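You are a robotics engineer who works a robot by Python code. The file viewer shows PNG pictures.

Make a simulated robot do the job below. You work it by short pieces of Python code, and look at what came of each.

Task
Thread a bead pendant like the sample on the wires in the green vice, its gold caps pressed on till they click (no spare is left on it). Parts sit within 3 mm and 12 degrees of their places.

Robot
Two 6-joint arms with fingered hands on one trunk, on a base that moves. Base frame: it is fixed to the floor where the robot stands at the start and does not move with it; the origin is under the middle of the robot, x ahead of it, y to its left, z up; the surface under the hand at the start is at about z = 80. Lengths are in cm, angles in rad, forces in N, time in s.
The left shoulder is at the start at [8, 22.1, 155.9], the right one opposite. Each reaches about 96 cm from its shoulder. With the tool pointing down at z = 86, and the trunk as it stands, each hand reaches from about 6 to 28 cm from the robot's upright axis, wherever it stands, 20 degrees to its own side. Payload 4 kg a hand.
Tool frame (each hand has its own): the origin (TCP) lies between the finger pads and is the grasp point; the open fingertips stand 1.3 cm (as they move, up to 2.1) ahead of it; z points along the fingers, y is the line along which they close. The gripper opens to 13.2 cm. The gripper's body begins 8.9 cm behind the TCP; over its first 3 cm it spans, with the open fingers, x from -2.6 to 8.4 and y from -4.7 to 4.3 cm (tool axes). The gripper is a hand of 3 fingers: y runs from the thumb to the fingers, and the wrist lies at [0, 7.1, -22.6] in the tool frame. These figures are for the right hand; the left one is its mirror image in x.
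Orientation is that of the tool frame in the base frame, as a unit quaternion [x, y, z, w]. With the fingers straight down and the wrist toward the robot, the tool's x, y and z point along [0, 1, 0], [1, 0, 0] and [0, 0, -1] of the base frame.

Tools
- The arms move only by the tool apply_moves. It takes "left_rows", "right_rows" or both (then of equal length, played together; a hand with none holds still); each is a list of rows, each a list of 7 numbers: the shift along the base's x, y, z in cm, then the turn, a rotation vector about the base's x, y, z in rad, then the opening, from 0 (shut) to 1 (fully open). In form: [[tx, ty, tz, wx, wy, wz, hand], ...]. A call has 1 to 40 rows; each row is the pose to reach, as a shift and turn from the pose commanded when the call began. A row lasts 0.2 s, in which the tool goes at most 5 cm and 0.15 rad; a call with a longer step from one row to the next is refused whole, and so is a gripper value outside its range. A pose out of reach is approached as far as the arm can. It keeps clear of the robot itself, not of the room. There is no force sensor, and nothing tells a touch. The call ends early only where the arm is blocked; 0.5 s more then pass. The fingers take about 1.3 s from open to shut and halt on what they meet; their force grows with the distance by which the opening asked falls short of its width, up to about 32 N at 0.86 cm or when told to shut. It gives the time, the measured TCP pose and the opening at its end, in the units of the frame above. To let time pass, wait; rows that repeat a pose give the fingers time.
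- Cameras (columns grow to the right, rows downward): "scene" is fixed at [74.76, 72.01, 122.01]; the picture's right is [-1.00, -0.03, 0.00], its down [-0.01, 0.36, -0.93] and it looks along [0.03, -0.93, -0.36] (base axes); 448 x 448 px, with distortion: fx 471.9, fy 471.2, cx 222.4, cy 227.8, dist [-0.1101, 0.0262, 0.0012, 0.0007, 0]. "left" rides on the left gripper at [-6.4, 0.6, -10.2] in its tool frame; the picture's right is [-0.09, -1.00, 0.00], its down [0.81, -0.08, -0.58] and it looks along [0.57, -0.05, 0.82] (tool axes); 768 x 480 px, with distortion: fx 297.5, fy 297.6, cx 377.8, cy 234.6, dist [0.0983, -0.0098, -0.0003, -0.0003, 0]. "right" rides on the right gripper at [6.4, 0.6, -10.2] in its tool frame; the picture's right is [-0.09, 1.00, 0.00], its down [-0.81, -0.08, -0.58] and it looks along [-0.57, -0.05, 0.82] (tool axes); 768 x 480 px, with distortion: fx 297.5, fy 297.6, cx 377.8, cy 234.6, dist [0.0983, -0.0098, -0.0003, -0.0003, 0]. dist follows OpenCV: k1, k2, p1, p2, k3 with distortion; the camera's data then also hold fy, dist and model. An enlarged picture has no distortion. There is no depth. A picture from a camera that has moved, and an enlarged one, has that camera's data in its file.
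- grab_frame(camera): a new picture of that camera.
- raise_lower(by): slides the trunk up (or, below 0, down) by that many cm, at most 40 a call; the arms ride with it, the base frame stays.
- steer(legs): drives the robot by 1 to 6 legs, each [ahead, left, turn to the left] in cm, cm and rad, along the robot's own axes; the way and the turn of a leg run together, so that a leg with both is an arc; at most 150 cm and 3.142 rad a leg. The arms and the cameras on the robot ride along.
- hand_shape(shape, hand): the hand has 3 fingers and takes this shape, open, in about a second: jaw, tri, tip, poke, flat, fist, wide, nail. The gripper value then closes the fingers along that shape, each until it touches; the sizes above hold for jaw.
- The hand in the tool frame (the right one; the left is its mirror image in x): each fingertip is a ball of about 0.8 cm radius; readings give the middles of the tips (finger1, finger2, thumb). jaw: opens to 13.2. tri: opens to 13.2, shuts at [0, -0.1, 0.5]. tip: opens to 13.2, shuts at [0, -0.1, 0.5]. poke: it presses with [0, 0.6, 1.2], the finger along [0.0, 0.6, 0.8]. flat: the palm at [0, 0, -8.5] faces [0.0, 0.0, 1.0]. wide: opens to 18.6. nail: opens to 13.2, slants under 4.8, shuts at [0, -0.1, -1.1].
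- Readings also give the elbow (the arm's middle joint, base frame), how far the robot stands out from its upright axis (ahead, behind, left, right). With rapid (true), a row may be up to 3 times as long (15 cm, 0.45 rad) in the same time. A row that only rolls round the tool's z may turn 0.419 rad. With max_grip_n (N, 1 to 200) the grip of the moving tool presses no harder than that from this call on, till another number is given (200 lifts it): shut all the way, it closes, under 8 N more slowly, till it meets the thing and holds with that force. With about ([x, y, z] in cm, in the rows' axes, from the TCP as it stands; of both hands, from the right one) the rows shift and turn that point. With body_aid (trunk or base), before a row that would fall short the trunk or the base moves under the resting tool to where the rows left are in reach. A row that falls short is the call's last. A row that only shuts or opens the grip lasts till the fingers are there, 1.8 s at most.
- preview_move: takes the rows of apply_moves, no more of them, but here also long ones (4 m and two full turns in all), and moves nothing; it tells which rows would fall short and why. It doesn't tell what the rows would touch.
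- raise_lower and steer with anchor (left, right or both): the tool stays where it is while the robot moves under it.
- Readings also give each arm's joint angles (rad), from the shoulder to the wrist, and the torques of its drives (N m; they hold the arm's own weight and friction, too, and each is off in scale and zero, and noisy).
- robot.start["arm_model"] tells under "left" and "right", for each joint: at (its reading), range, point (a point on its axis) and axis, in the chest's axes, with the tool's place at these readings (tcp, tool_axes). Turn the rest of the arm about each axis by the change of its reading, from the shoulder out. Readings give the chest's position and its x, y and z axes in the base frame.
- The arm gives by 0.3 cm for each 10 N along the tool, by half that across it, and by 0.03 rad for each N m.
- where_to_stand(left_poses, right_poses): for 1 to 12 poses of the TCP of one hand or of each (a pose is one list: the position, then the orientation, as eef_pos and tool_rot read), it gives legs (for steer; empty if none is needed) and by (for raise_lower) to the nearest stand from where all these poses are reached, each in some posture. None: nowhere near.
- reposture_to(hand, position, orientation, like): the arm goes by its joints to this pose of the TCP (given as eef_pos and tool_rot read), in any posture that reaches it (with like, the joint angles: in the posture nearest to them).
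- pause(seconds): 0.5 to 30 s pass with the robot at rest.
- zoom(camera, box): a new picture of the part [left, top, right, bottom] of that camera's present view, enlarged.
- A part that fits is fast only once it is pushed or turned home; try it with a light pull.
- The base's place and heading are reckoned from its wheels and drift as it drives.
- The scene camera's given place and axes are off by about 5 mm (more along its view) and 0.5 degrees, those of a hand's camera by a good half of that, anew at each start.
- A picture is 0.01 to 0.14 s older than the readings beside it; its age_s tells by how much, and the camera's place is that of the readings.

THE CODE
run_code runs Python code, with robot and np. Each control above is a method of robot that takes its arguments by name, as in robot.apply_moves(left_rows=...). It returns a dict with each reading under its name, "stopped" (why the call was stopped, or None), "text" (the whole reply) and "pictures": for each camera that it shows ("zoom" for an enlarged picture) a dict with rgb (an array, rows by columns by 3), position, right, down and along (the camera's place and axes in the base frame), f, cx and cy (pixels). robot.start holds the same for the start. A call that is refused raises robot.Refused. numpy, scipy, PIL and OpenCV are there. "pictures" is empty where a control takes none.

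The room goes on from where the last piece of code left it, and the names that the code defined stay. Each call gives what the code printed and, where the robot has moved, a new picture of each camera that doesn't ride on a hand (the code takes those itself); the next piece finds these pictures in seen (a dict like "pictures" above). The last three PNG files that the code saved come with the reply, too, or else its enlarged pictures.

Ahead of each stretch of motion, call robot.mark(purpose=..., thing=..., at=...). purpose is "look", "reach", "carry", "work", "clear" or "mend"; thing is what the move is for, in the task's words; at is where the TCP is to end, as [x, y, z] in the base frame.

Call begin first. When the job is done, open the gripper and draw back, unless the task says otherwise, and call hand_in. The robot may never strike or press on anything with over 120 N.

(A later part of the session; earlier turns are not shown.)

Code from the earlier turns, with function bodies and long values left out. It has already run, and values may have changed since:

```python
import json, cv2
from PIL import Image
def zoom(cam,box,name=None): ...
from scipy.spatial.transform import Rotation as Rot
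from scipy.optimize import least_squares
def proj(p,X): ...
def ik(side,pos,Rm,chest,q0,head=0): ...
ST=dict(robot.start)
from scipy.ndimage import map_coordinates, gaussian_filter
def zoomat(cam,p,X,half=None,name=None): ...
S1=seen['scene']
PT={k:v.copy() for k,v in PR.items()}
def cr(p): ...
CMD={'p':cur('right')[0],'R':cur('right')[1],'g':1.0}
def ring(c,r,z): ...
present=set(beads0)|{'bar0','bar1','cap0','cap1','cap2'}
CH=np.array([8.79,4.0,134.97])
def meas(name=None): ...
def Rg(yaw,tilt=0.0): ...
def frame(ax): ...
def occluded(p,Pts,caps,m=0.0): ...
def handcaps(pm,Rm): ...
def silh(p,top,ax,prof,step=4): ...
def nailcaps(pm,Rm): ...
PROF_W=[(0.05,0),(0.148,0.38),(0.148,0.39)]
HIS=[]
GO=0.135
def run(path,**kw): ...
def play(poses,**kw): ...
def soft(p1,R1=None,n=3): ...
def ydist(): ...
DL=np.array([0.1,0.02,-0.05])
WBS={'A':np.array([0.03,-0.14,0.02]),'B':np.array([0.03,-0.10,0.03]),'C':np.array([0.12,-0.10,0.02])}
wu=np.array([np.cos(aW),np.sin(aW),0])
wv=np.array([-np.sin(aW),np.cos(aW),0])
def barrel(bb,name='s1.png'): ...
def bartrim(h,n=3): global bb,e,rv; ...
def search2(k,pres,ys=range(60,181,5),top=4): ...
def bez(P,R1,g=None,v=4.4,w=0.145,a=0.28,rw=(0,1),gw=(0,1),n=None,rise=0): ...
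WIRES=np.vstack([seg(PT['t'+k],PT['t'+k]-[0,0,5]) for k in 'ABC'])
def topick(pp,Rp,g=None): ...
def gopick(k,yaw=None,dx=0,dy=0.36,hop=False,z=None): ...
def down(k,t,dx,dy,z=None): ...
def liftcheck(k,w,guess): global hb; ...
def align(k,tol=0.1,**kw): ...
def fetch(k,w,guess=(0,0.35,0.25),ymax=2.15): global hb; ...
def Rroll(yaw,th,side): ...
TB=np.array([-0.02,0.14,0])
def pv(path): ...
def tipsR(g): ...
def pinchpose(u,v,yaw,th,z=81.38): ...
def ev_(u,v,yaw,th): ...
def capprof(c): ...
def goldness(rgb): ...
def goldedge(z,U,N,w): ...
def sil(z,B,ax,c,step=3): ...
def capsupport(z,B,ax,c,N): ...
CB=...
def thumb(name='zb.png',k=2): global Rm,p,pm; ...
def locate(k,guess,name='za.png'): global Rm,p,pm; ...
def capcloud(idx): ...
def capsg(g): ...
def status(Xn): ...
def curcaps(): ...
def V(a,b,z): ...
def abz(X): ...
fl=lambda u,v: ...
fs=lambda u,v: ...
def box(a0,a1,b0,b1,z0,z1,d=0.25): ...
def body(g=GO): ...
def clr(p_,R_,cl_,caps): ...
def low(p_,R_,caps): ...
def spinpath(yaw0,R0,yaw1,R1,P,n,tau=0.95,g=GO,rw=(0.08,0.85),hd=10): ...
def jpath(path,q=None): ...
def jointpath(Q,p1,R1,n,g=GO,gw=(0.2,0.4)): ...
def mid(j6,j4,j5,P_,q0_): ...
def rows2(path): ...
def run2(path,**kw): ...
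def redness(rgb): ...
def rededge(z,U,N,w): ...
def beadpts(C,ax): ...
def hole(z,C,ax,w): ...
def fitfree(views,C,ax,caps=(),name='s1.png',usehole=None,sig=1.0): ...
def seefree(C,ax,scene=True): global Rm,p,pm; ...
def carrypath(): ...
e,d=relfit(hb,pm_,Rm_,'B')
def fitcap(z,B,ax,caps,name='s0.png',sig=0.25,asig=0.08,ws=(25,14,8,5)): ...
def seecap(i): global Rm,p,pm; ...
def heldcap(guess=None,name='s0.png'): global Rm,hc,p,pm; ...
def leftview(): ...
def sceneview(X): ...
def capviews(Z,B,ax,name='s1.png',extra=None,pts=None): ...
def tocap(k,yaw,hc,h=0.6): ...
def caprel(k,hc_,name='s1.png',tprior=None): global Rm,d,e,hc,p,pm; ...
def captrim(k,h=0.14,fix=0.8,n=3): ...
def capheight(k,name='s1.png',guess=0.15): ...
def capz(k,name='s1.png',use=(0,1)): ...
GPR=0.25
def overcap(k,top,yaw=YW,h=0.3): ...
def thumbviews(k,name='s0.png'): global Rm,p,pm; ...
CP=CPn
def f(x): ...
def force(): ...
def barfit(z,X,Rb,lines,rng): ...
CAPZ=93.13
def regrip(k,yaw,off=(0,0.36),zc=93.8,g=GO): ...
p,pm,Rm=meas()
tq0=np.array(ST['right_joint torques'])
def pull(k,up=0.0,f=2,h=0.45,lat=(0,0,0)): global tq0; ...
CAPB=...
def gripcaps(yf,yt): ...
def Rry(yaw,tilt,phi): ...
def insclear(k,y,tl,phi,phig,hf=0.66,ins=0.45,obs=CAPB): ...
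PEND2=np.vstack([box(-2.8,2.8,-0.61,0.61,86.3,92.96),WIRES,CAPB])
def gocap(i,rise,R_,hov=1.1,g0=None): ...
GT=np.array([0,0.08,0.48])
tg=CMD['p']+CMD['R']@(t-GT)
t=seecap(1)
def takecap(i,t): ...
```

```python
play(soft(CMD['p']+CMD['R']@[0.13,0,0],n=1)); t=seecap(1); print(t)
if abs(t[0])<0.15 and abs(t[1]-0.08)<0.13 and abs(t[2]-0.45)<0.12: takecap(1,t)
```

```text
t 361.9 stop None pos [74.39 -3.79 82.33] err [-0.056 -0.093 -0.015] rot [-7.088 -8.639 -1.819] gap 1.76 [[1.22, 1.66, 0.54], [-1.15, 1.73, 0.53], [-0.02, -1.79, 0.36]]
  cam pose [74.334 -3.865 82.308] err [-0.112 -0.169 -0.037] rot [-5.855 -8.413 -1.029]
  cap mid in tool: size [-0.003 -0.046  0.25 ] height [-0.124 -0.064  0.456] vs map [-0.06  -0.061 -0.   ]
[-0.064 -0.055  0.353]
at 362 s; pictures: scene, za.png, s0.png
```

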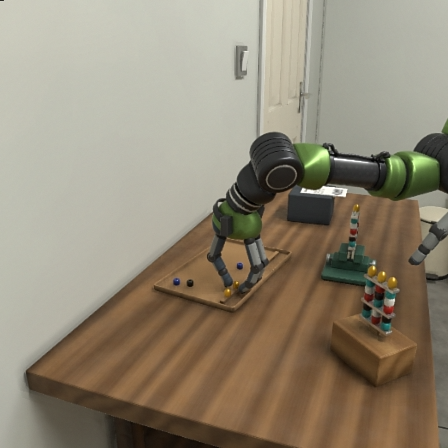

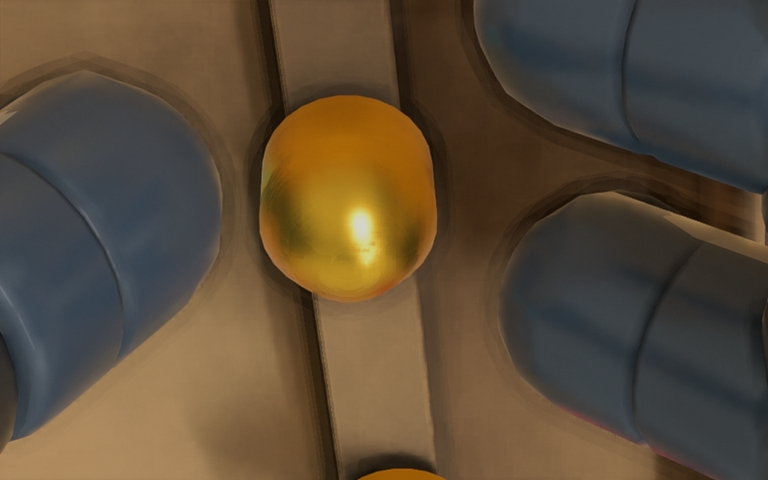

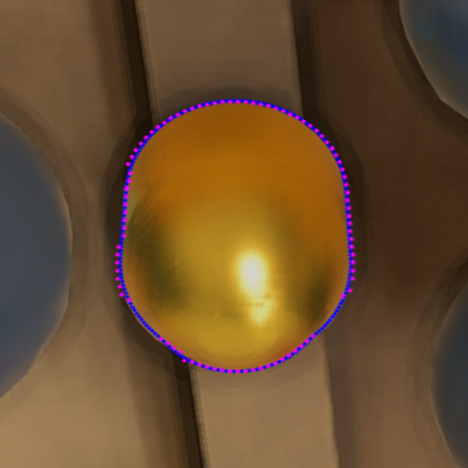

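```python
play(soft(CMD['p']+CMD['R']@[-0.02,-0.15,-0.05],n=1)); t=seecap(1); print(t)
if abs(t[0])<0.17 and 0.0<t[1]<0.24 and abs(t[2]-0.43)<0.13: takecap(1,t)
```

```text
t 362.3 stop None pos [74.44 -3.79 82.41] err [-0.15  -0.041  0.021] rot [-7.088 -8.639 -1.819] gap 1.76 [[1.22, 1.66, 0.54], [-1.15, 1.73, 0.53], [-0.02, -1.79, 0.36]]
  cam pose [74.412 -4.002 82.404] err [-0.178 -0.252  0.015] rot [-7.123 -6.552 -2.136]
  cap mid in tool: size [0.025 0.035 0.291] height [-0.128  0.014  0.555] vs map [-0.052 -0.156 -0.   ]
[-0.051  0.024  0.423]
t 363.6 stop None pos [74.45 -3.79 82.41] err [-0.14  -0.041  0.021] rot [-7.088 -8.639 -1.819] gap 0.0 [[1.28, 0.85, 0.59], [-1.22, 0.96, 0.56], [-0.03, -0.76, 0.39]]
  cam pose [74.42  -3.993 82.393] err [-0.17  -0.244  0.003] rot [-7.284 -6.366 -2.136]
  cap bottom [0.057 0.386 0.939] axis [-0.026  0.095 -0.995] tilt [-2.984  2.172] contact heights [0.36 0.46 0.44] radial [1.31 1.37 1.19]
t 365.0 stop None pos [74.58 -3.65 82.99] err [-0.01   0.099 -0.099] rot [-7.088 -8.639 -1.819] gap 0.0 [[1.28, 0.85, 0.59], [-1.16, 1.05, 0.58], [-0.03, -0.76, 0.39]]
  cam pose [74.735 -3.805 82.946] err [ 0.145 -0.055 -0.143] rot [-6.668 -6.326 -1.362]
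  cap bottom [0.067 0.414 0.949] axis [-0.05   0.099 -0.994] tilt [-2.581  3.473] contact heights [0.34 0.49 0.44] radial [1.29 1.34 1.23]
1.71
at 365 s; pictures: scene, za.png, s0.png, zb.png
```

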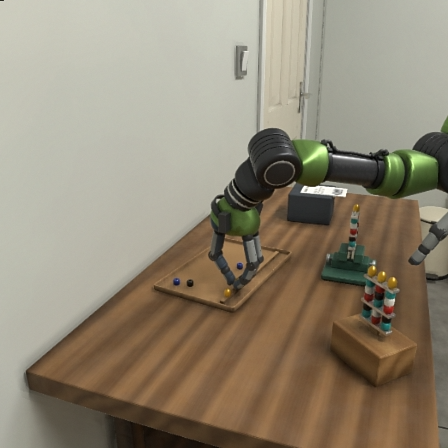

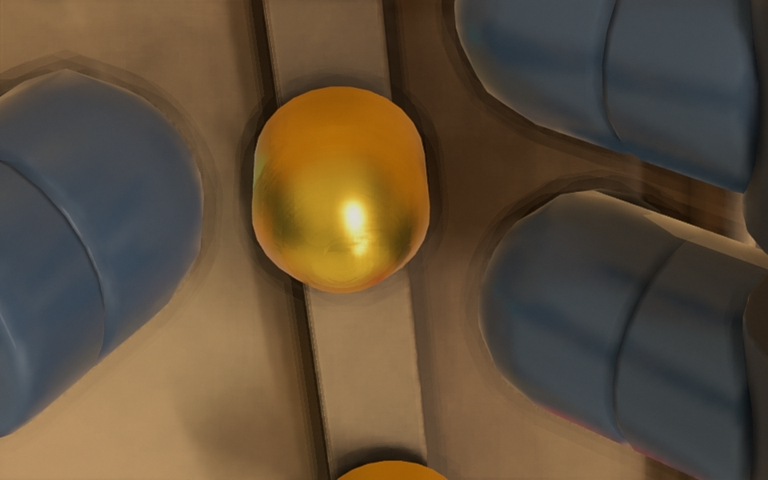

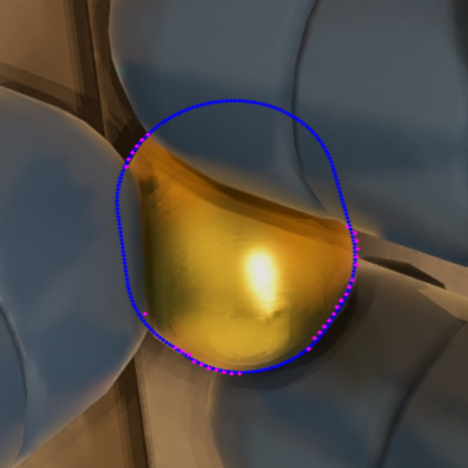

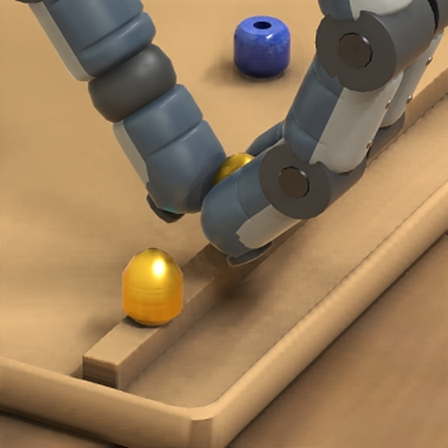

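```python
present.discard('cap1'); hc0=dict(bot=np.array([0.02,0.41,0.98]),ax=np.array([-0.02,0.08,-0.997]))
R1=Rry(130,0.055,-0.03); print('cap tilt',np.degrees((R1@hc0['ax'])[:2])); p1=PT['tC']+[0,0,0.6]-R1@hc0['bot']-WBS['C']; c=CMD['p']; d_=c-p1; d_[2]=0; d_/=np.linalg.norm(d_)
path=bez([c+[0,0,4],c+[0,0,11],p1+d_*9+[0,0,4],p1+[0,0,2.8],p1+[0,0,1.4],p1],R1,rw=(0.55,0.985),v=3.2); J=jpath(path); print(np.round(J[:,5],2),J[:,7].max())
cp=curcaps(); print(np.round([clr(a,b,PEND2,cp) for a,b,_ in path[-7:]],2),[np.round([clr(p1-[0,0,h_],R1,CAPB,[c_]) for c_ in cp],2) for h_ in (0.6,1.1)]); pv(path)
if J[:,5].min()>-2.0:
    robot.mark(purpose='carry',thing='gold cap',at=p1.tolist()); run(path); e=caprel('C',hc0,tprior=(0,0.07,-0.997))
```

```text
cap tilt [-1.358  0.735]
[-1.28 -1.32 -1.39 -1.47 -1.55 -1.62 -1.68 -1.76 -1.84 -1.9  -1.93 -1.96 -1.96 -1.96 -1.95 -1.95 -1.95] 9.73473403943304e-11
[2.47 1.8  1.27 0.88 0.62 0.52 0.5 ] [array([0.27, 1.94, 0.26]), array([0.24, 1.92, 0.19])]
17 [3.07  0.087] every row is in reach
right fingertips at the last pose, as now bent (base frame): [[51.1, -11.7, 95.0], [52.8, -10.0, 94.9], [53.0, -12.1, 95.0]]
t 368.7 stop None pos [ 52.48 -11.45  95.37] err [-0.092 -0.024 -0.051] rot [-8.63   0.496 -1.234] gap 0.0 [[1.28, 0.85, 0.59], [-1.16, 1.05, 0.58], [-0.03, -0.76, 0.39]]
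  cam pose [ 52.602 -11.387  95.479] err [0.03  0.039 0.058] rot [-6.553  0.447 -2.314]
  left shift 0.8 -0.7 0.93
  bot [0.014 0.448 0.989] ax [-0.018  0.067 -0.998] d [ 0.102  0.035 -0.104] n [0, 37, 11] 
  bottom-tip [0.013 0.222 0.505] a,b [0.215 0.057] tilt a,b [0.1 1.1] bias [ 0.133  0.069 -0.048]
at 369 s; pictures: scene, s1.png
```

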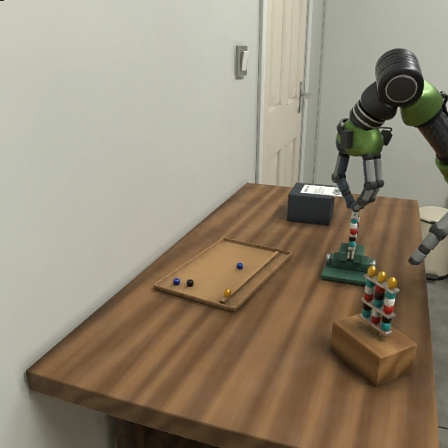

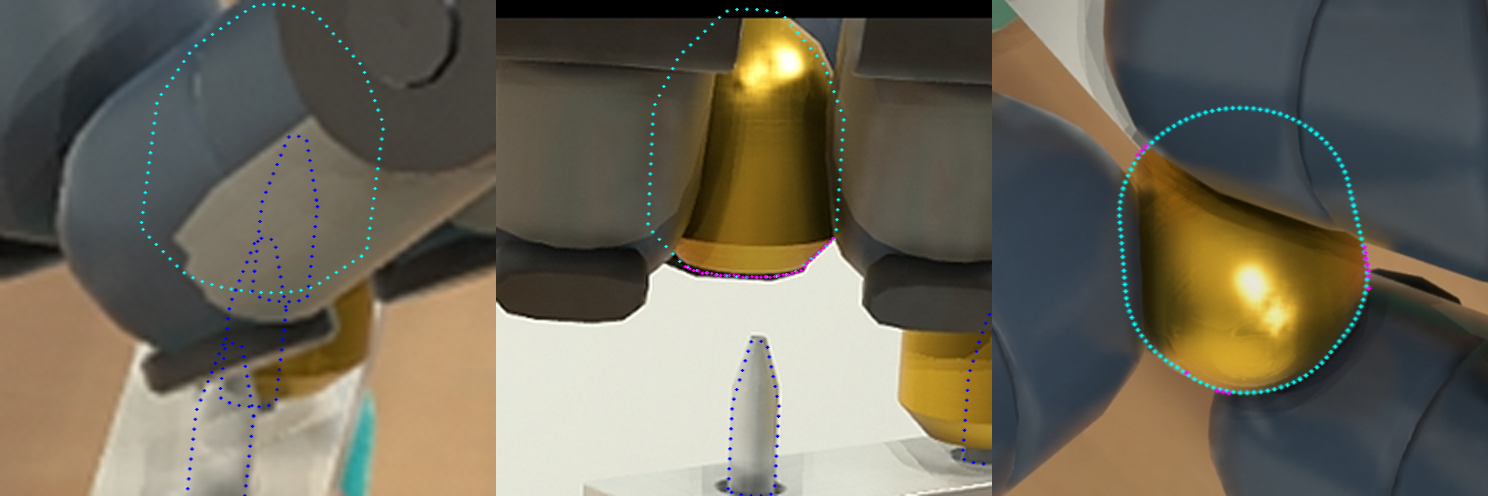

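```python
CBW=np.r_[PT['tB'][:2],CAPZ+0.01]
def caprel2(k,hc_,name='s1.png',tprior=None,occs=((1,),(1,)),lmax=0.6,usescene=True,refs=(CBW,),xs_=0.06):
    global p,pm,Rm,hc,e,d
    p,pm,Rm=meas(); ax=np.array(hc_['ax'],float); M=hc_['bot']+0.6*ax; M0=M.copy(); a0=ax.copy() if tprior is None else np.array(tprior); d=DL+[0,0,0.03]
    Z=[sceneview(PT['t'+k]+[0,0,0.5]),leftview(),cr(zoomat('right',p,pm+Rm@M,half=64))]; ZR=cr(zoomat('right',p,refs[0]+[0,0,0.7],half=64))
    colat=lambda z,o_:np.stack([map_coordinates(z['rgb'][...,c].astype(float),[o_[:,1],o_[:,0]],order=1,mode='nearest') for c in range(3)],1)
    inside=lambda z,T:(T[:,0]>3)&(T[:,1]>3)&(T[:,0]<z['rgb'].shape[1]-4)&(T[:,1]<z['rgb'].shape[0]-4)
    for it,w in enumerate((0.24,0.15,0.08,0.05,0.04)):
        obs=[]
        for n_,z in enumerate(Z):
            o=pm+(d if n_<2 else 0); B=o+Rm@(M-0.6*ax); A=Rm@ax; s_=z['f']/np.linalg.norm(B-z['position']); U,N,X=sil(z,B,A,CP,max(1.5,0.03*s_)); s,g=goldedge(z,U,N,max(2.5,w*s_*(1 if n_<2 else 0.7))); T=U+s[:,None]*N
            caps=handcaps(o,Rm); nl=nailcaps(o,Rm); occ=[caps[i] for i in occs[n_]]+[nl[i] for i in occs[n_] if i<2] if n_<2 else caps
            wt=np.clip((g-0.08)/0.12,0,1)*~occluded(z,X,occ,0.05 if n_<2 else -0.05)*inside(z,T); col=colat(z,T+0.05*s_*N); blue=col[:,2]>col[:,0]*0.98
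            if n_==2: wt=wt*~blue
            if n_==0: wt=wt*~(blue&((X-B)@A<1.0))*usescene
            if n_==1: wt=wt*((X-B)@A<lmax)
            obs.append((z,T,N,wt,s_))
        robs=[]
        for Pw in refs:
            s_=ZR['f']/np.linalg.norm(Pw-ZR['position']); U,N,X=sil(ZR,Pw-d,[0,0,1.],CP,0.03*s_); s,g=goldedge(ZR,U,N,max(3,w*s_)); T=U+s[:,None]*N; col=colat(ZR,T+0.05*s_*N)
            robs.append((Pw,T,N,np.clip((g-0.08)/0.12,0,1)*~occluded(ZR,X,handcaps(pm,Rm)+[(pm+Rm@(M-0.3*ax),pm+Rm@(M+0.3*ax),0.58)],0.03)*inside(ZR,T)*~((col[:,2]>col[:,0]*1.1)&(col[:,2]>col[:,1]*1.03)),s_))
        a,b,_=frame(ax)
        def f(x):
            A=ax+x[3]*a+x[4]*b; A/=np.linalg.norm(A); Mn=M+x[:3]; r=[(Mn-M0)/[xs_,0.15,0.15],(A-a0)/0.04,(d+x[5:]-DL)/0.12]
            for n_,(z,T,N,wt,s_) in enumerate(obs): r.append(wt*(capsupport(z,pm+((d+x[5:]) if n_<2 else 0)+Rm@(Mn-0.6*A),Rm@A,CP,N)-(T*N).sum(1))/s_/0.03)
            for Pw,T,N,wt,s_ in robs: r.append(wt*(capsupport(ZR,Pw-d-x[5:],[0,0,1.],CP,N)-(T*N).sum(1))/s_/0.04)
            return np.concatenate(r)
        so=least_squares(f,np.zeros(8),loss='soft_l1'); x=so.x; M=M+x[:3]; ax=ax+x[3]*a+x[4]*b; ax/=np.linalg.norm(ax); d=d+x[5:]
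    hc=dict(bot=M-0.6*ax,ax=ax); B=pm+d+Rm@hc['bot']; e=B-PT['t'+k]; A=Rm@ax
    im=ZR['rgb'].copy(); L_=[(q,(0,255,255)) for q in sil(ZR,pm+Rm@hc['bot'],A,CP,5)[0]]+[(q,(0,255,0)) for Pw in refs for q in sil(ZR,Pw-d,[0,0,1.],CP,5)[0]]+[(q,(255,0,255)) for o in robs for q in o[1][o[3]>0.3]]
    L_+=[(q,(0,0,255)) for j in 'AC' for q in silh(ZR,PT['t'+j]-d,[0,0,1],PROF_W+[(0.148,0.9)],step=5)[0]]
    for q,col in L_: cv2.circle(im,(int(q[0]*8),int(q[1]*8)),8,col,-1,cv2.LINE_AA,3)
    capviews(Z[:2],B,A,name,im[:,144:624],[o[1][o[3]>0.3] for o in obs[:2]]); bias=B-(CMD['p']+CMD['R']@hc['bot']); HIS.append((k,CMD['p'].copy(),CMD['R'],e.copy(),bias))
    print('  bot',hc['bot'],'ax',ax,'d',d,'n',[round(o[3].sum()) for o in obs+robs],'\n  bottom-tip',e,'a,b',np.round([e@wu,e@wv],3),'tilt a,b',np.round(np.degrees([A@wu,A@wv]),1),'bias',bias); return e
e=caprel2('C',hc0,tprior=(-0.01,0.07,-0.997),usescene=False); zoomat('right',p,PT['tB'],half=100,name='za.png')
```

```text
cam pose [ 52.602 -11.387  95.479] err [0.03  0.039 0.058] rot [-6.553  0.447 -2.314]
  left shift 0.8 -0.7 0.93
  bot [0.035 0.438 0.867] ax [-0.022  0.072 -0.997] d [ 0.163 -0.03  -0.243] n [0, 35, 8, 102] 
  bottom-tip [0.065 0.13  0.486] a,b [ 0.144 -0.021] tilt a,b [0.5 1.2] bias [ 0.193  0.005 -0.187]
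at 369 s; pictures: s1.png, za.png
```

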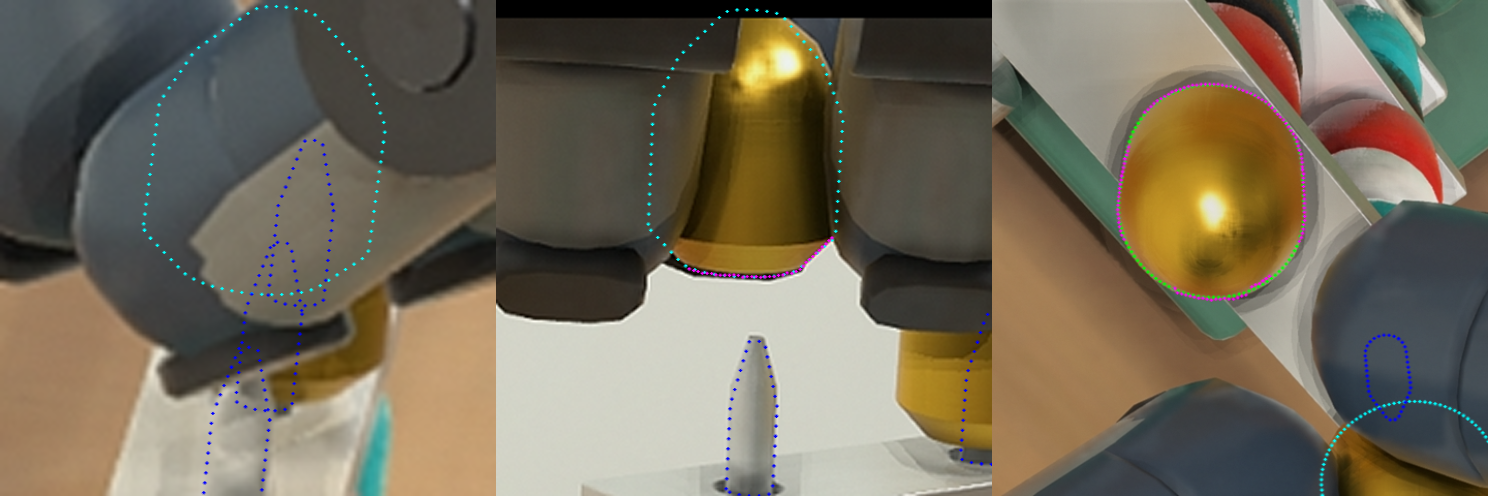

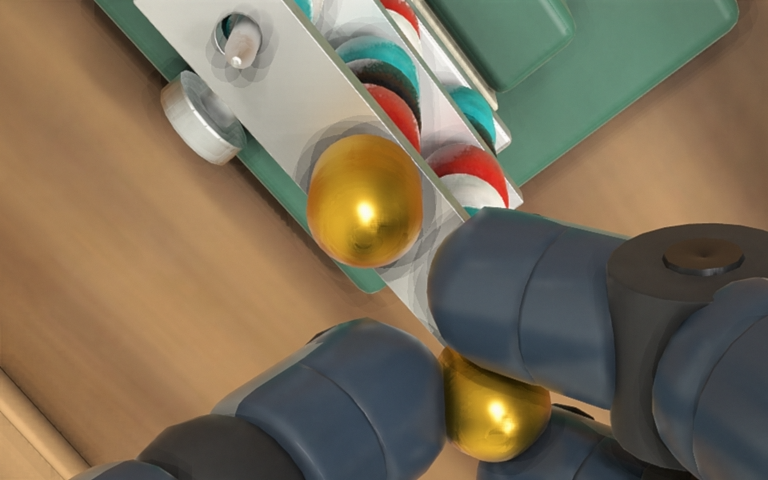

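```python
tg=CMD['p']-e*[0.85,0.85,1]+[0,0,0.12]; play(soft(tg,n=3)); e=caprel2('C',hc0,tprior=(-0.01,0.07,-0.997),usescene=False)
```

```text
t 369.6 stop None pos [ 52.41 -11.51  95.05] err [-0.106  0.027 -0.004] rot [-8.63   0.496 -1.234] gap 0.0 [[1.28, 0.85, 0.59], [-1.16, 1.05, 0.58], [-0.03, -0.76, 0.39]]
  cam pose [ 52.425 -11.575  95.12 ] err [-0.092 -0.039  0.066] rot [-5.959  0.72  -1.263]
  left shift 0.7 -0.4 0.94
  bot [0.014 0.424 0.957] ax [-0.024  0.09  -0.996] d [ 0.185  0.038 -0.121] n [0, 36, 14, 89] 
  bottom-tip [-0.065  0.016  0.159] a,b [-0.005  0.067] tilt a,b [1.1 2. ] bias [ 0.093 -0.006 -0.058]
at 370 s; pictures: scene, s1.png
```

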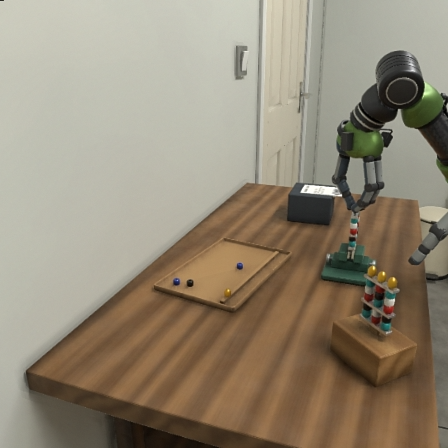

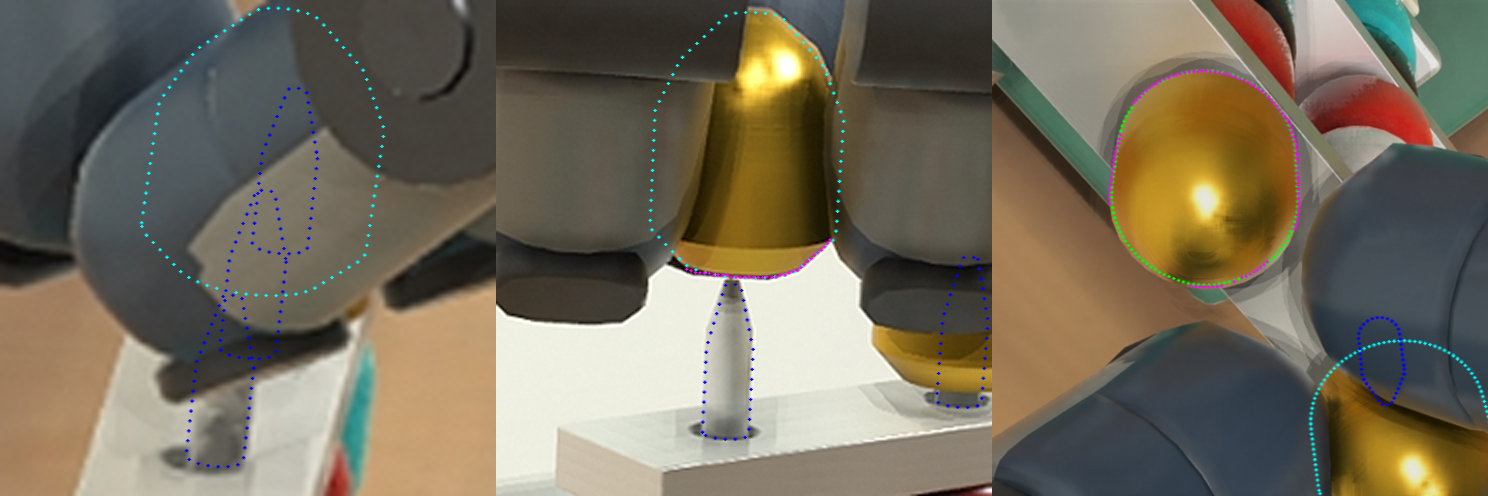

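```python
def gripshift(z0,z1):
    g=lambda z:goldness(z['rgb']); a,b=g(z0)>0.62,g(z1)>0.62; return round(float((a^b).sum()/a.sum()),3)
HBOX=lambda:[float(x) for x in (377.8-14-22,234.6-16-14,377.8-14+22,234.6-16+14)]
uvc=proj(p,pm+Rm@(hc['bot']+0.8*hc['ax'])); CBOX=[float(uvc[0]-24),float(uvc[1]-15),float(uvc[0]+24),float(uvc[1]+15)]; z0=zoom('right',CBOX)
dl=-e*[0.7,0.7,0]; dz=e[2]+0.5; c=CMD['p'].copy(); robot.mark(purpose='carry',thing='gold cap',at=(c+dl-[0,0,dz]).tolist())
play([(c+dl*min(1,u*3)-[0,0,dz*u],CMD['R'],0) for u in (0.15,0.45,0.8,1)]); z1=zoom('right',CBOX); Image.fromarray(np.hstack([z0['rgb'][:,120:650],z1['rgb'][:,120:650]])).save('s0.png')
b0=hc['bot'].copy(); e=caprel2('C',hc0,tprior=(-0.01,0.07,-0.997),usescene=False); print(gripshift(z0,z1),hc['bot']-b0)
```

```text
t 370.7 stop None pos [ 52.54 -11.58  94.41] err [-0.022 -0.032  0.015] rot [-8.63   0.496 -1.234] gap 0.0 [[1.28, 0.85, 0.59], [-1.16, 1.05, 0.58], [-0.03, -0.76, 0.39]]
  cam pose [ 52.524 -11.622  94.412] err [-0.038 -0.074  0.018] rot [-7.577  0.829 -1.32 ]
  left shift 0.1 -0.2 0.95
  bot [0.018 0.429 0.96 ] ax [-0.023  0.098 -0.995] d [ 0.198  0.031 -0.09 ] n [0, 36, 14, 85] 
  bottom-tip [ 0.04  -0.037 -0.52 ] a,b [-0.022 -0.05 ] tilt a,b [1.4 2.4] bias [ 0.16  -0.05  -0.075]
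0.052 [0.004 0.006 0.003]
at 371 s; pictures: scene, s0.png, s1.png
```

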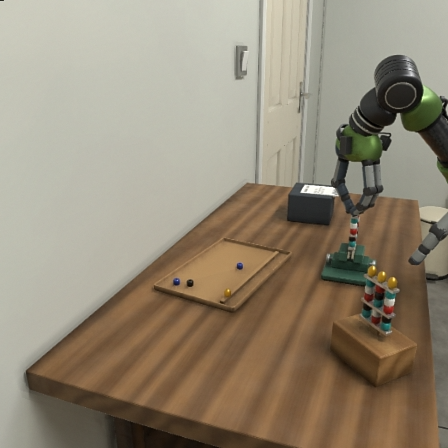

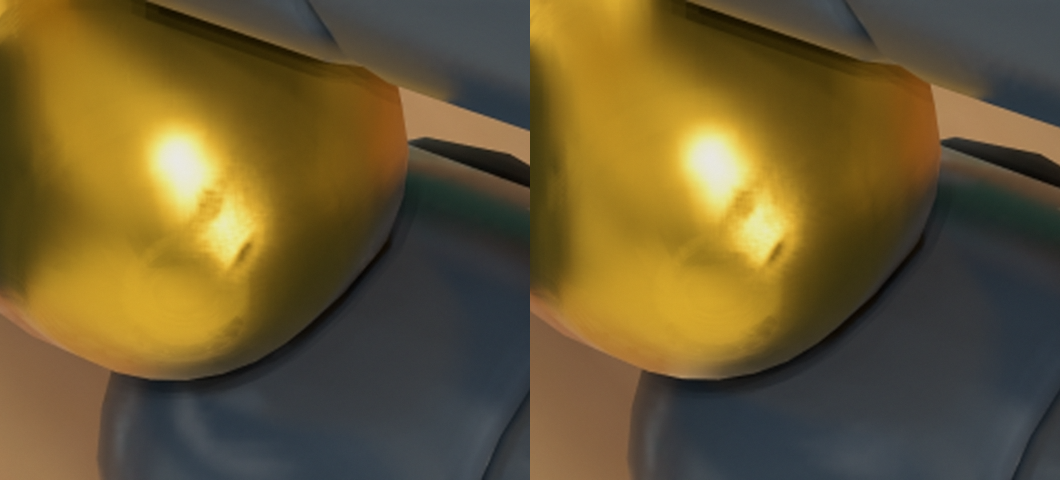

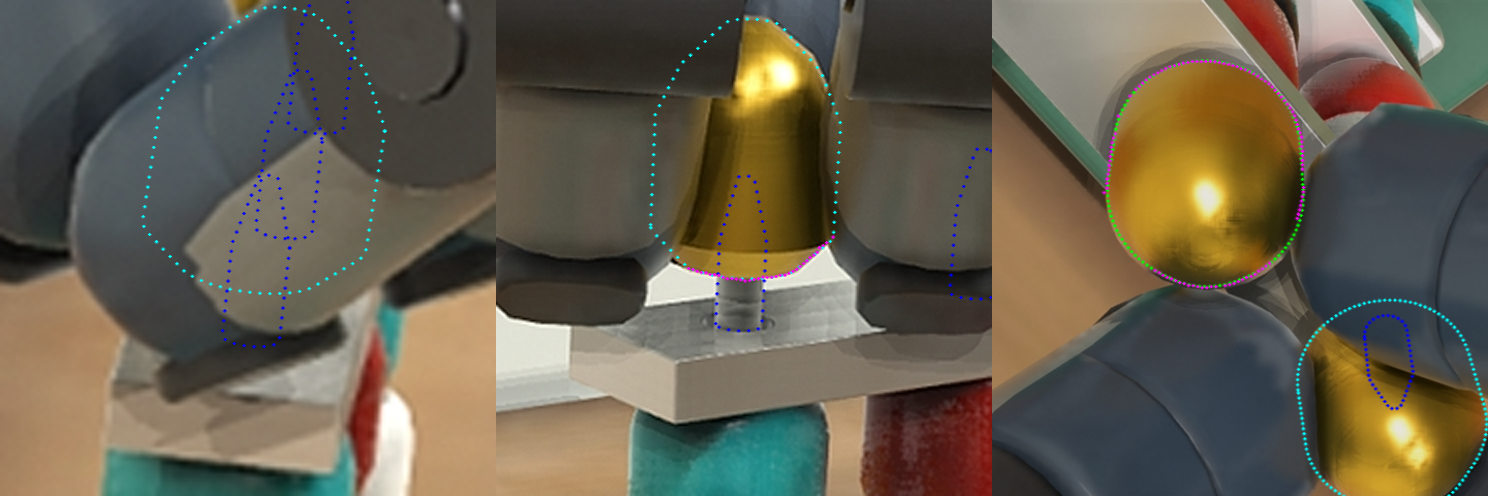

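```python
robot.mark(purpose='clear',thing='gold cap',at=CMD['p'].tolist()); play([(CMD['p'],CMD['R'],GO)]); h=capz('C',use=(1,))
TOPS={'B':CAPZ+1.42,'C':92.87+h+1.42}; WBS_old=dict(WBS); print(WBS); WBS['C']=np.array([0.1,-0.03,0.0]); THP=np.array([0,-(0.9+6.6*GPR)+0.2,0.4])
if 0.3<h<0.6: overcap('C',TOPS['C'],yaw=140,h=0.15); T=thumbviews('C'); h=capz('C')
```

```text
t 371.8 stop None pos [ 52.54 -11.61  94.38] err [-0.022 -0.062 -0.015] rot [-8.63   0.496 -1.234] gap 1.7 [[1.23, 1.78, 0.45], [-1.24, 1.77, 0.58], [-0.02, -1.79, 0.44]]
  left shift 0.8 -0.8 0.96
  cap C gap 0.42 score 0.34
{'A': array([ 0.03, -0.14,  0.02]), 'B': array([ 0.06, -0.11,  0.05]), 'C': array([ 0.1 , -0.12,  0.04])}
[0.34 0.78 1.31 1.41 0.94 0.61 0.35 0.2  0.17]
t 373.8 stop None pos [50.58 -9.73 96.24] err [ 0.099 -0.085  0.08 ] rot [-6.405 -5.193 -7.989] gap 3.13 [[1.14, 2.44, 0.55], [-1.2, 2.47, 0.53], [0.05, -2.53, 0.55]]
  cam pose [50.543 -9.749 96.275] err [ 0.062 -0.104  0.115] rot [-5.77  -2.294 -8.037]
  left shift -0.6 -0.2 0.98
  thumb rel wire a,b [-0.17 -0.22] z 95.69
  left shift -0.6 -0.2 0.98
  cap C gap 0.38 score 0.48
at 374 s; pictures: scene, s0.png, s1.png
```

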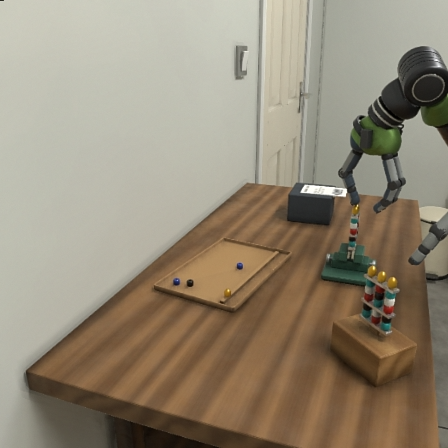

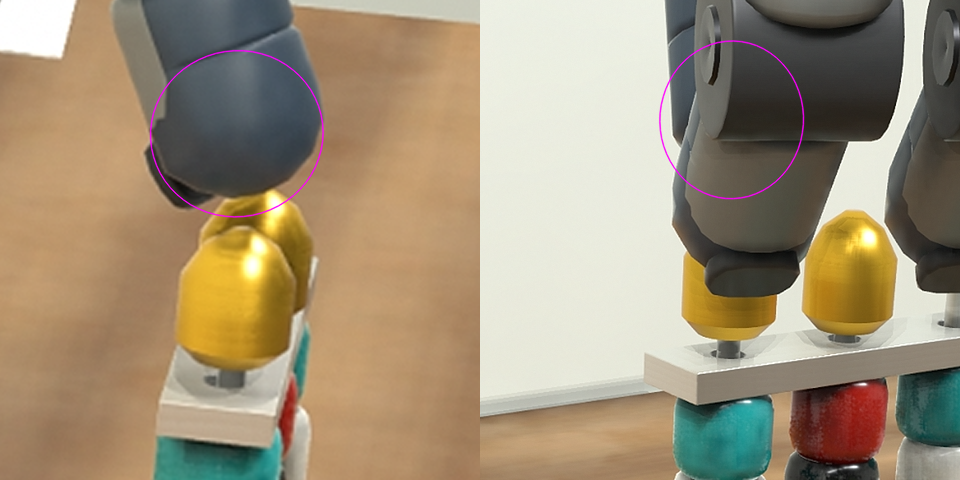

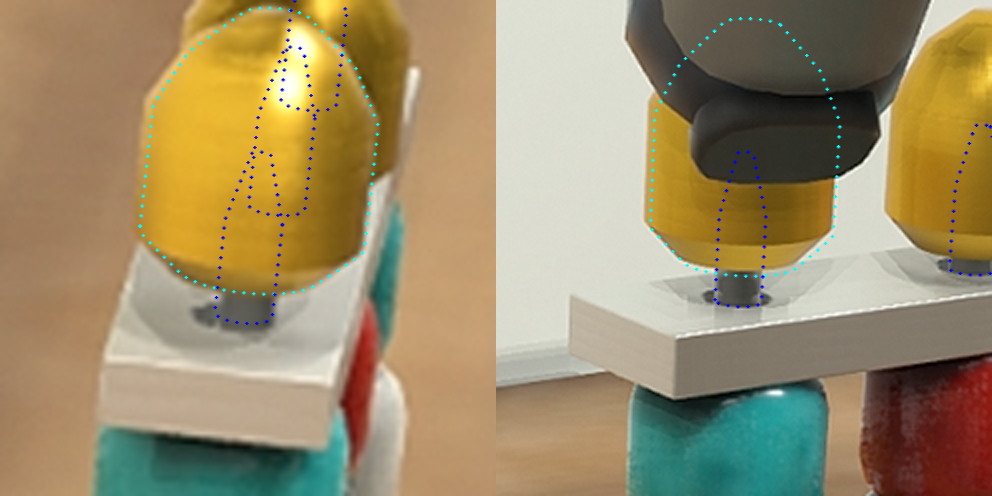

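```python
def press(k,zend=94.62,lat=(0,0,0)):
    global tq0
    c=CMD['p']+np.array(lat); D=c[2]-zend; robot.mark(purpose='work',thing='gold cap',at=(c-[0,0,D]).tolist()); tq0=np.array(ST['right_joint torques'])
    play([(c-[0,0,D*u],CMD['R'],GPR) for u in (0.16,0.33,0.5,0.67,0.82,0.93,1)]); force(); T=thumbviews(k); return capz(k)
h=press('C',lat=0.1*wu+0.04*wv)
```

```text
t 375.7 stop None pos [50.55 -9.64 95.31] err [ 0.076 -0.103  0.69 ] rot [-11.364 -22.952  -7.988] gap 3.29 [[1.14, 2.44, 0.55], [-1.2, 2.47, 0.53], [0.03, -2.52, 0.24]]
  dtorque [-1.4  -6.79  0.07 -5.5   1.77 -1.65  0.17] ~F 17.7 17.0
  cam pose [50.596 -9.609 95.408] err [ 0.121 -0.072  0.788] rot [-11.588 -23.168  -8.195]
  left shift 5.5 -0.2 0.98
  thumb rel wire a,b [ 0.01 -0.23] z 95.18
  left shift 5.5 -0.2 0.98
  cap C gap 0.24 score 0.37
at 376 s; pictures: scene, s0.png, s1.png
```

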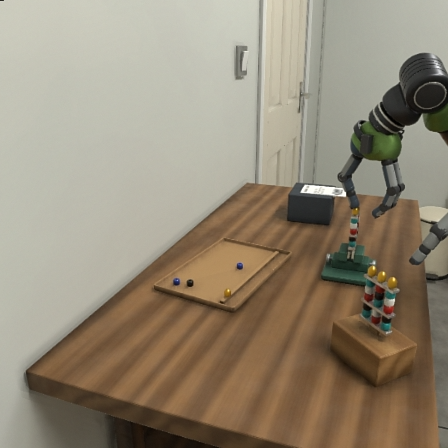

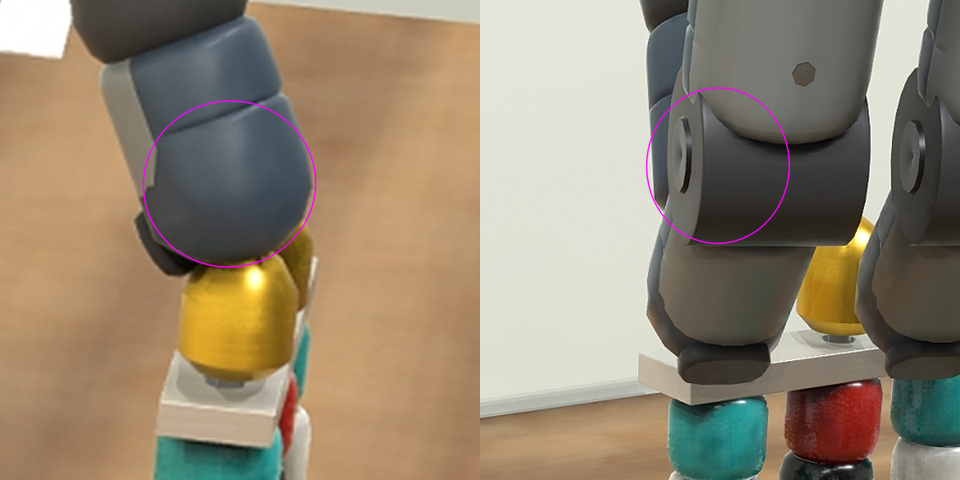

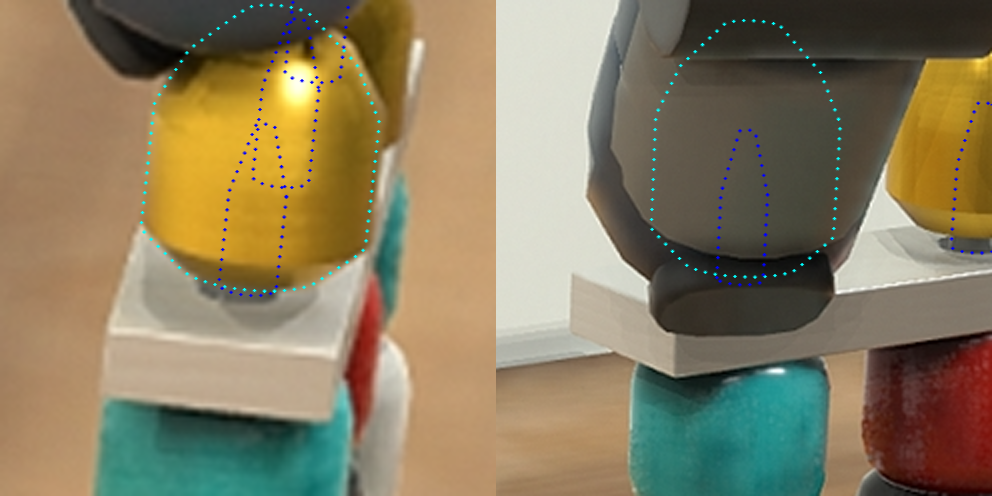

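```python
TOPS['C']=CAPZ+1.42; WBS['C']=np.array([0.13,-0.03,-0.05])
def regrip(k,R1,off=(0,0.38),zc=93.86,g=GO):
    p1=np.r_[PT['t'+k][:2],zc]-R1@[off[0],off[1],0.48]-WBS[k]; c=CMD['p']; top=TOPS[k]+1.3+0.35
    path=bez([np.r_[c[:2],top+0.9],np.r_[p1[:2],top+1.0],p1+[0,0,1.5],p1],R1,g=g,rw=(0.4,0.8),gw=(0.35,0.7),n=10)
    cc=np.vstack([PEND2]+[ring(np.r_[PT['t'+j][:2],0],r_,tp-h_) for j,tp in TOPS.items() for r_,h_ in [(0.58,1.2),(0.58,0.55),(0.44,0.26),(0.18,0)]])
    cl_=[clr(a+WBS[k],b,cc,body(g_)[:7:3]) for a,b,g_ in path]; print(np.round(cl_,2),np.round([a[2] for a,_,_ in path],1)); assert min(cl_[2:])>0.15
    robot.mark(purpose='reach',thing='gold cap',at=p1.tolist()); run(path); return p1
regrip('C',Rry(130,0.03,-0.02),off=(0.02,0.42)); h=capz('C',use=(1,)); p,pm,Rm=meas(); z=cr(zoomat('right',p,np.r_[PT['tC'][:2],93.7],half=64)); B,ax,im=fitcap(z,np.r_[PT['tC'][:2],CAPZ]-DL,[0,0,1.],handcaps(pm,Rm),asig=0.01); print(Rm.T@(B-pm))
```

```text
[-0.82 -0.23  0.65  1.13  1.11  0.64  0.4   0.35  0.36  0.37] [94.9 95.6 96.3 96.6 96.1 95.4 94.9 94.5 94.4 94.4]
t 378.2 stop None pos [ 52.44 -11.61  94.45] err [-0.098 -0.129  0.073] rot [-2.854 -6.791 -3.825] gap 1.78 [[1.21, 1.74, 0.67], [-1.17, 1.69, 0.6], [-0.01, -1.66, 0.46]]
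  left shift 0.4 -1.1 0.97
  cap C gap 0.3 score 0.35
  cam pose [ 52.542 -11.619  94.421] err [ 0.004 -0.138  0.043] rot [-1.169 -5.453 -4.446]
[0.009 0.547 1.179]
at 378 s; pictures: scene, s1.png, s0.png
```

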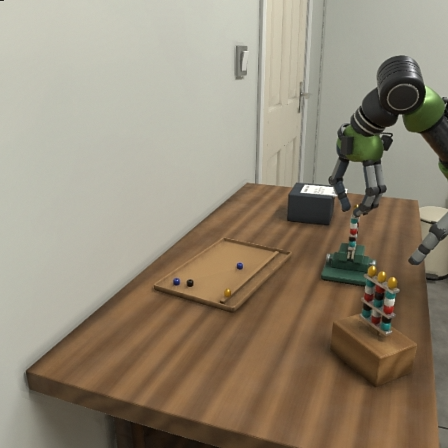

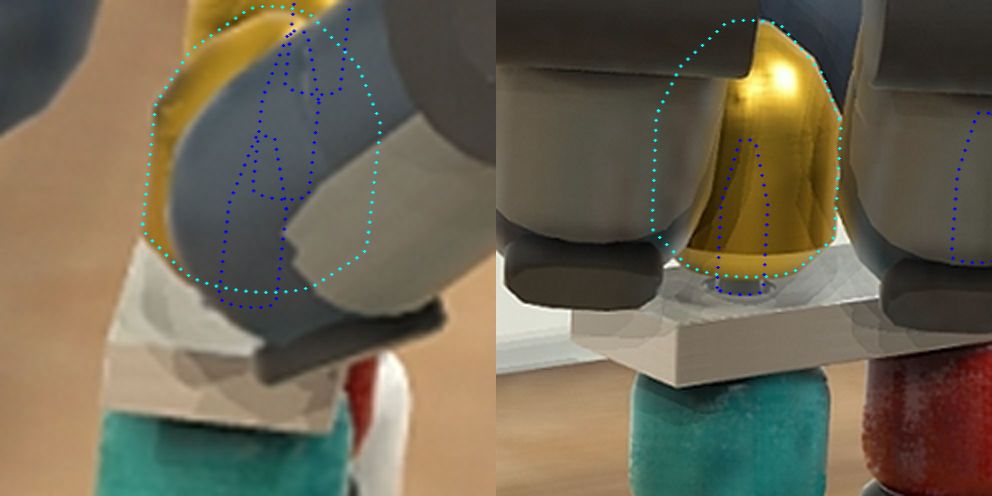

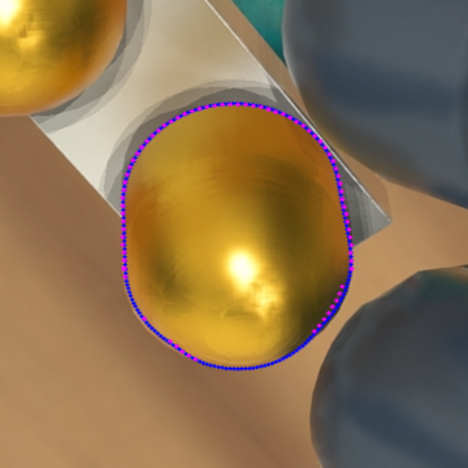

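```python
def pull2(k,dl=(0,0,0),f=2,h=0.42,cam='left'):
    global tq0
    c=CMD['p']+np.array(dl); robot.mark(purpose='work',thing='gold cap',at=(c+[0,0,h]).tolist()); view=lambda:(leftview(),sceneview(PT['t'+k]))
    play(([(c,CMD['R'],CMD['g'])] if np.any(dl) else [])+[(c,CMD['R'],0.0)],max_grip_n=f); tq0=np.array(ST['right_joint torques']); a=view(); p,pm0,_=meas(); r0=zoomat('right',p,PT['t'+k],half=64)
    play([(c+[0,0,h*u],CMD['R'],0.0) for u in (0.35,0.7,1)]); force(); b=view(); p,pm1,_=meas(); r1=zoomat('right',p,PT['t'+k],half=64); print('  hand rose',round(pm1[2]-pm0[2],2))
    B=np.r_[PT['t'+k][:2],CAPZ]; capviews([a[1],a[0]],B,np.array([0,0,1.]),'s0.png',r0['rgb'][:,144:624]); capviews([b[1],b[0]],B,np.array([0,0,1.]),'s1.png',r1['rgb'][:,144:624])
pull2('C',CMD['R']@[0,0.1,0.07])
```

```text
t 379.6 stop None pos [ 52.35 -11.4   94.4 ] err [-0.124  0.002  0.089] rot [-2.854 -6.791 -3.825] gap 0.22 [[1.2, 0.68, 0.47], [-1.26, 1.13, 0.51], [-0.07, -0.93, 0.41]]
  left shift -0.2 1.5 0.96
  cam pose [ 52.406 -11.599  94.262] err [-0.067 -0.197 -0.048] rot [-0.774 -3.573 -5.209]
t 381.5 stop None pos [ 52.42 -11.49  94.73] err [-0.054 -0.088 -0.001] rot [-2.854 -6.791 -3.825] gap 0.21 [[1.2, 0.68, 0.47], [-1.19, 0.88, 0.46], [0.02, -0.89, 0.25]]
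  dtorque [-0.66  1.11 -0.2   0.42  0.12 -0.06  0.07] ~F -1.4 0.6
  left shift 0.9 -0.7 0.96
  cam pose [ 52.541 -11.489  94.851] err [ 0.068 -0.087  0.121] rot [-1.964 -4.226 -4.816]
  hand rose 0.59
at 382 s; pictures: scene, s0.png, s1.png
```

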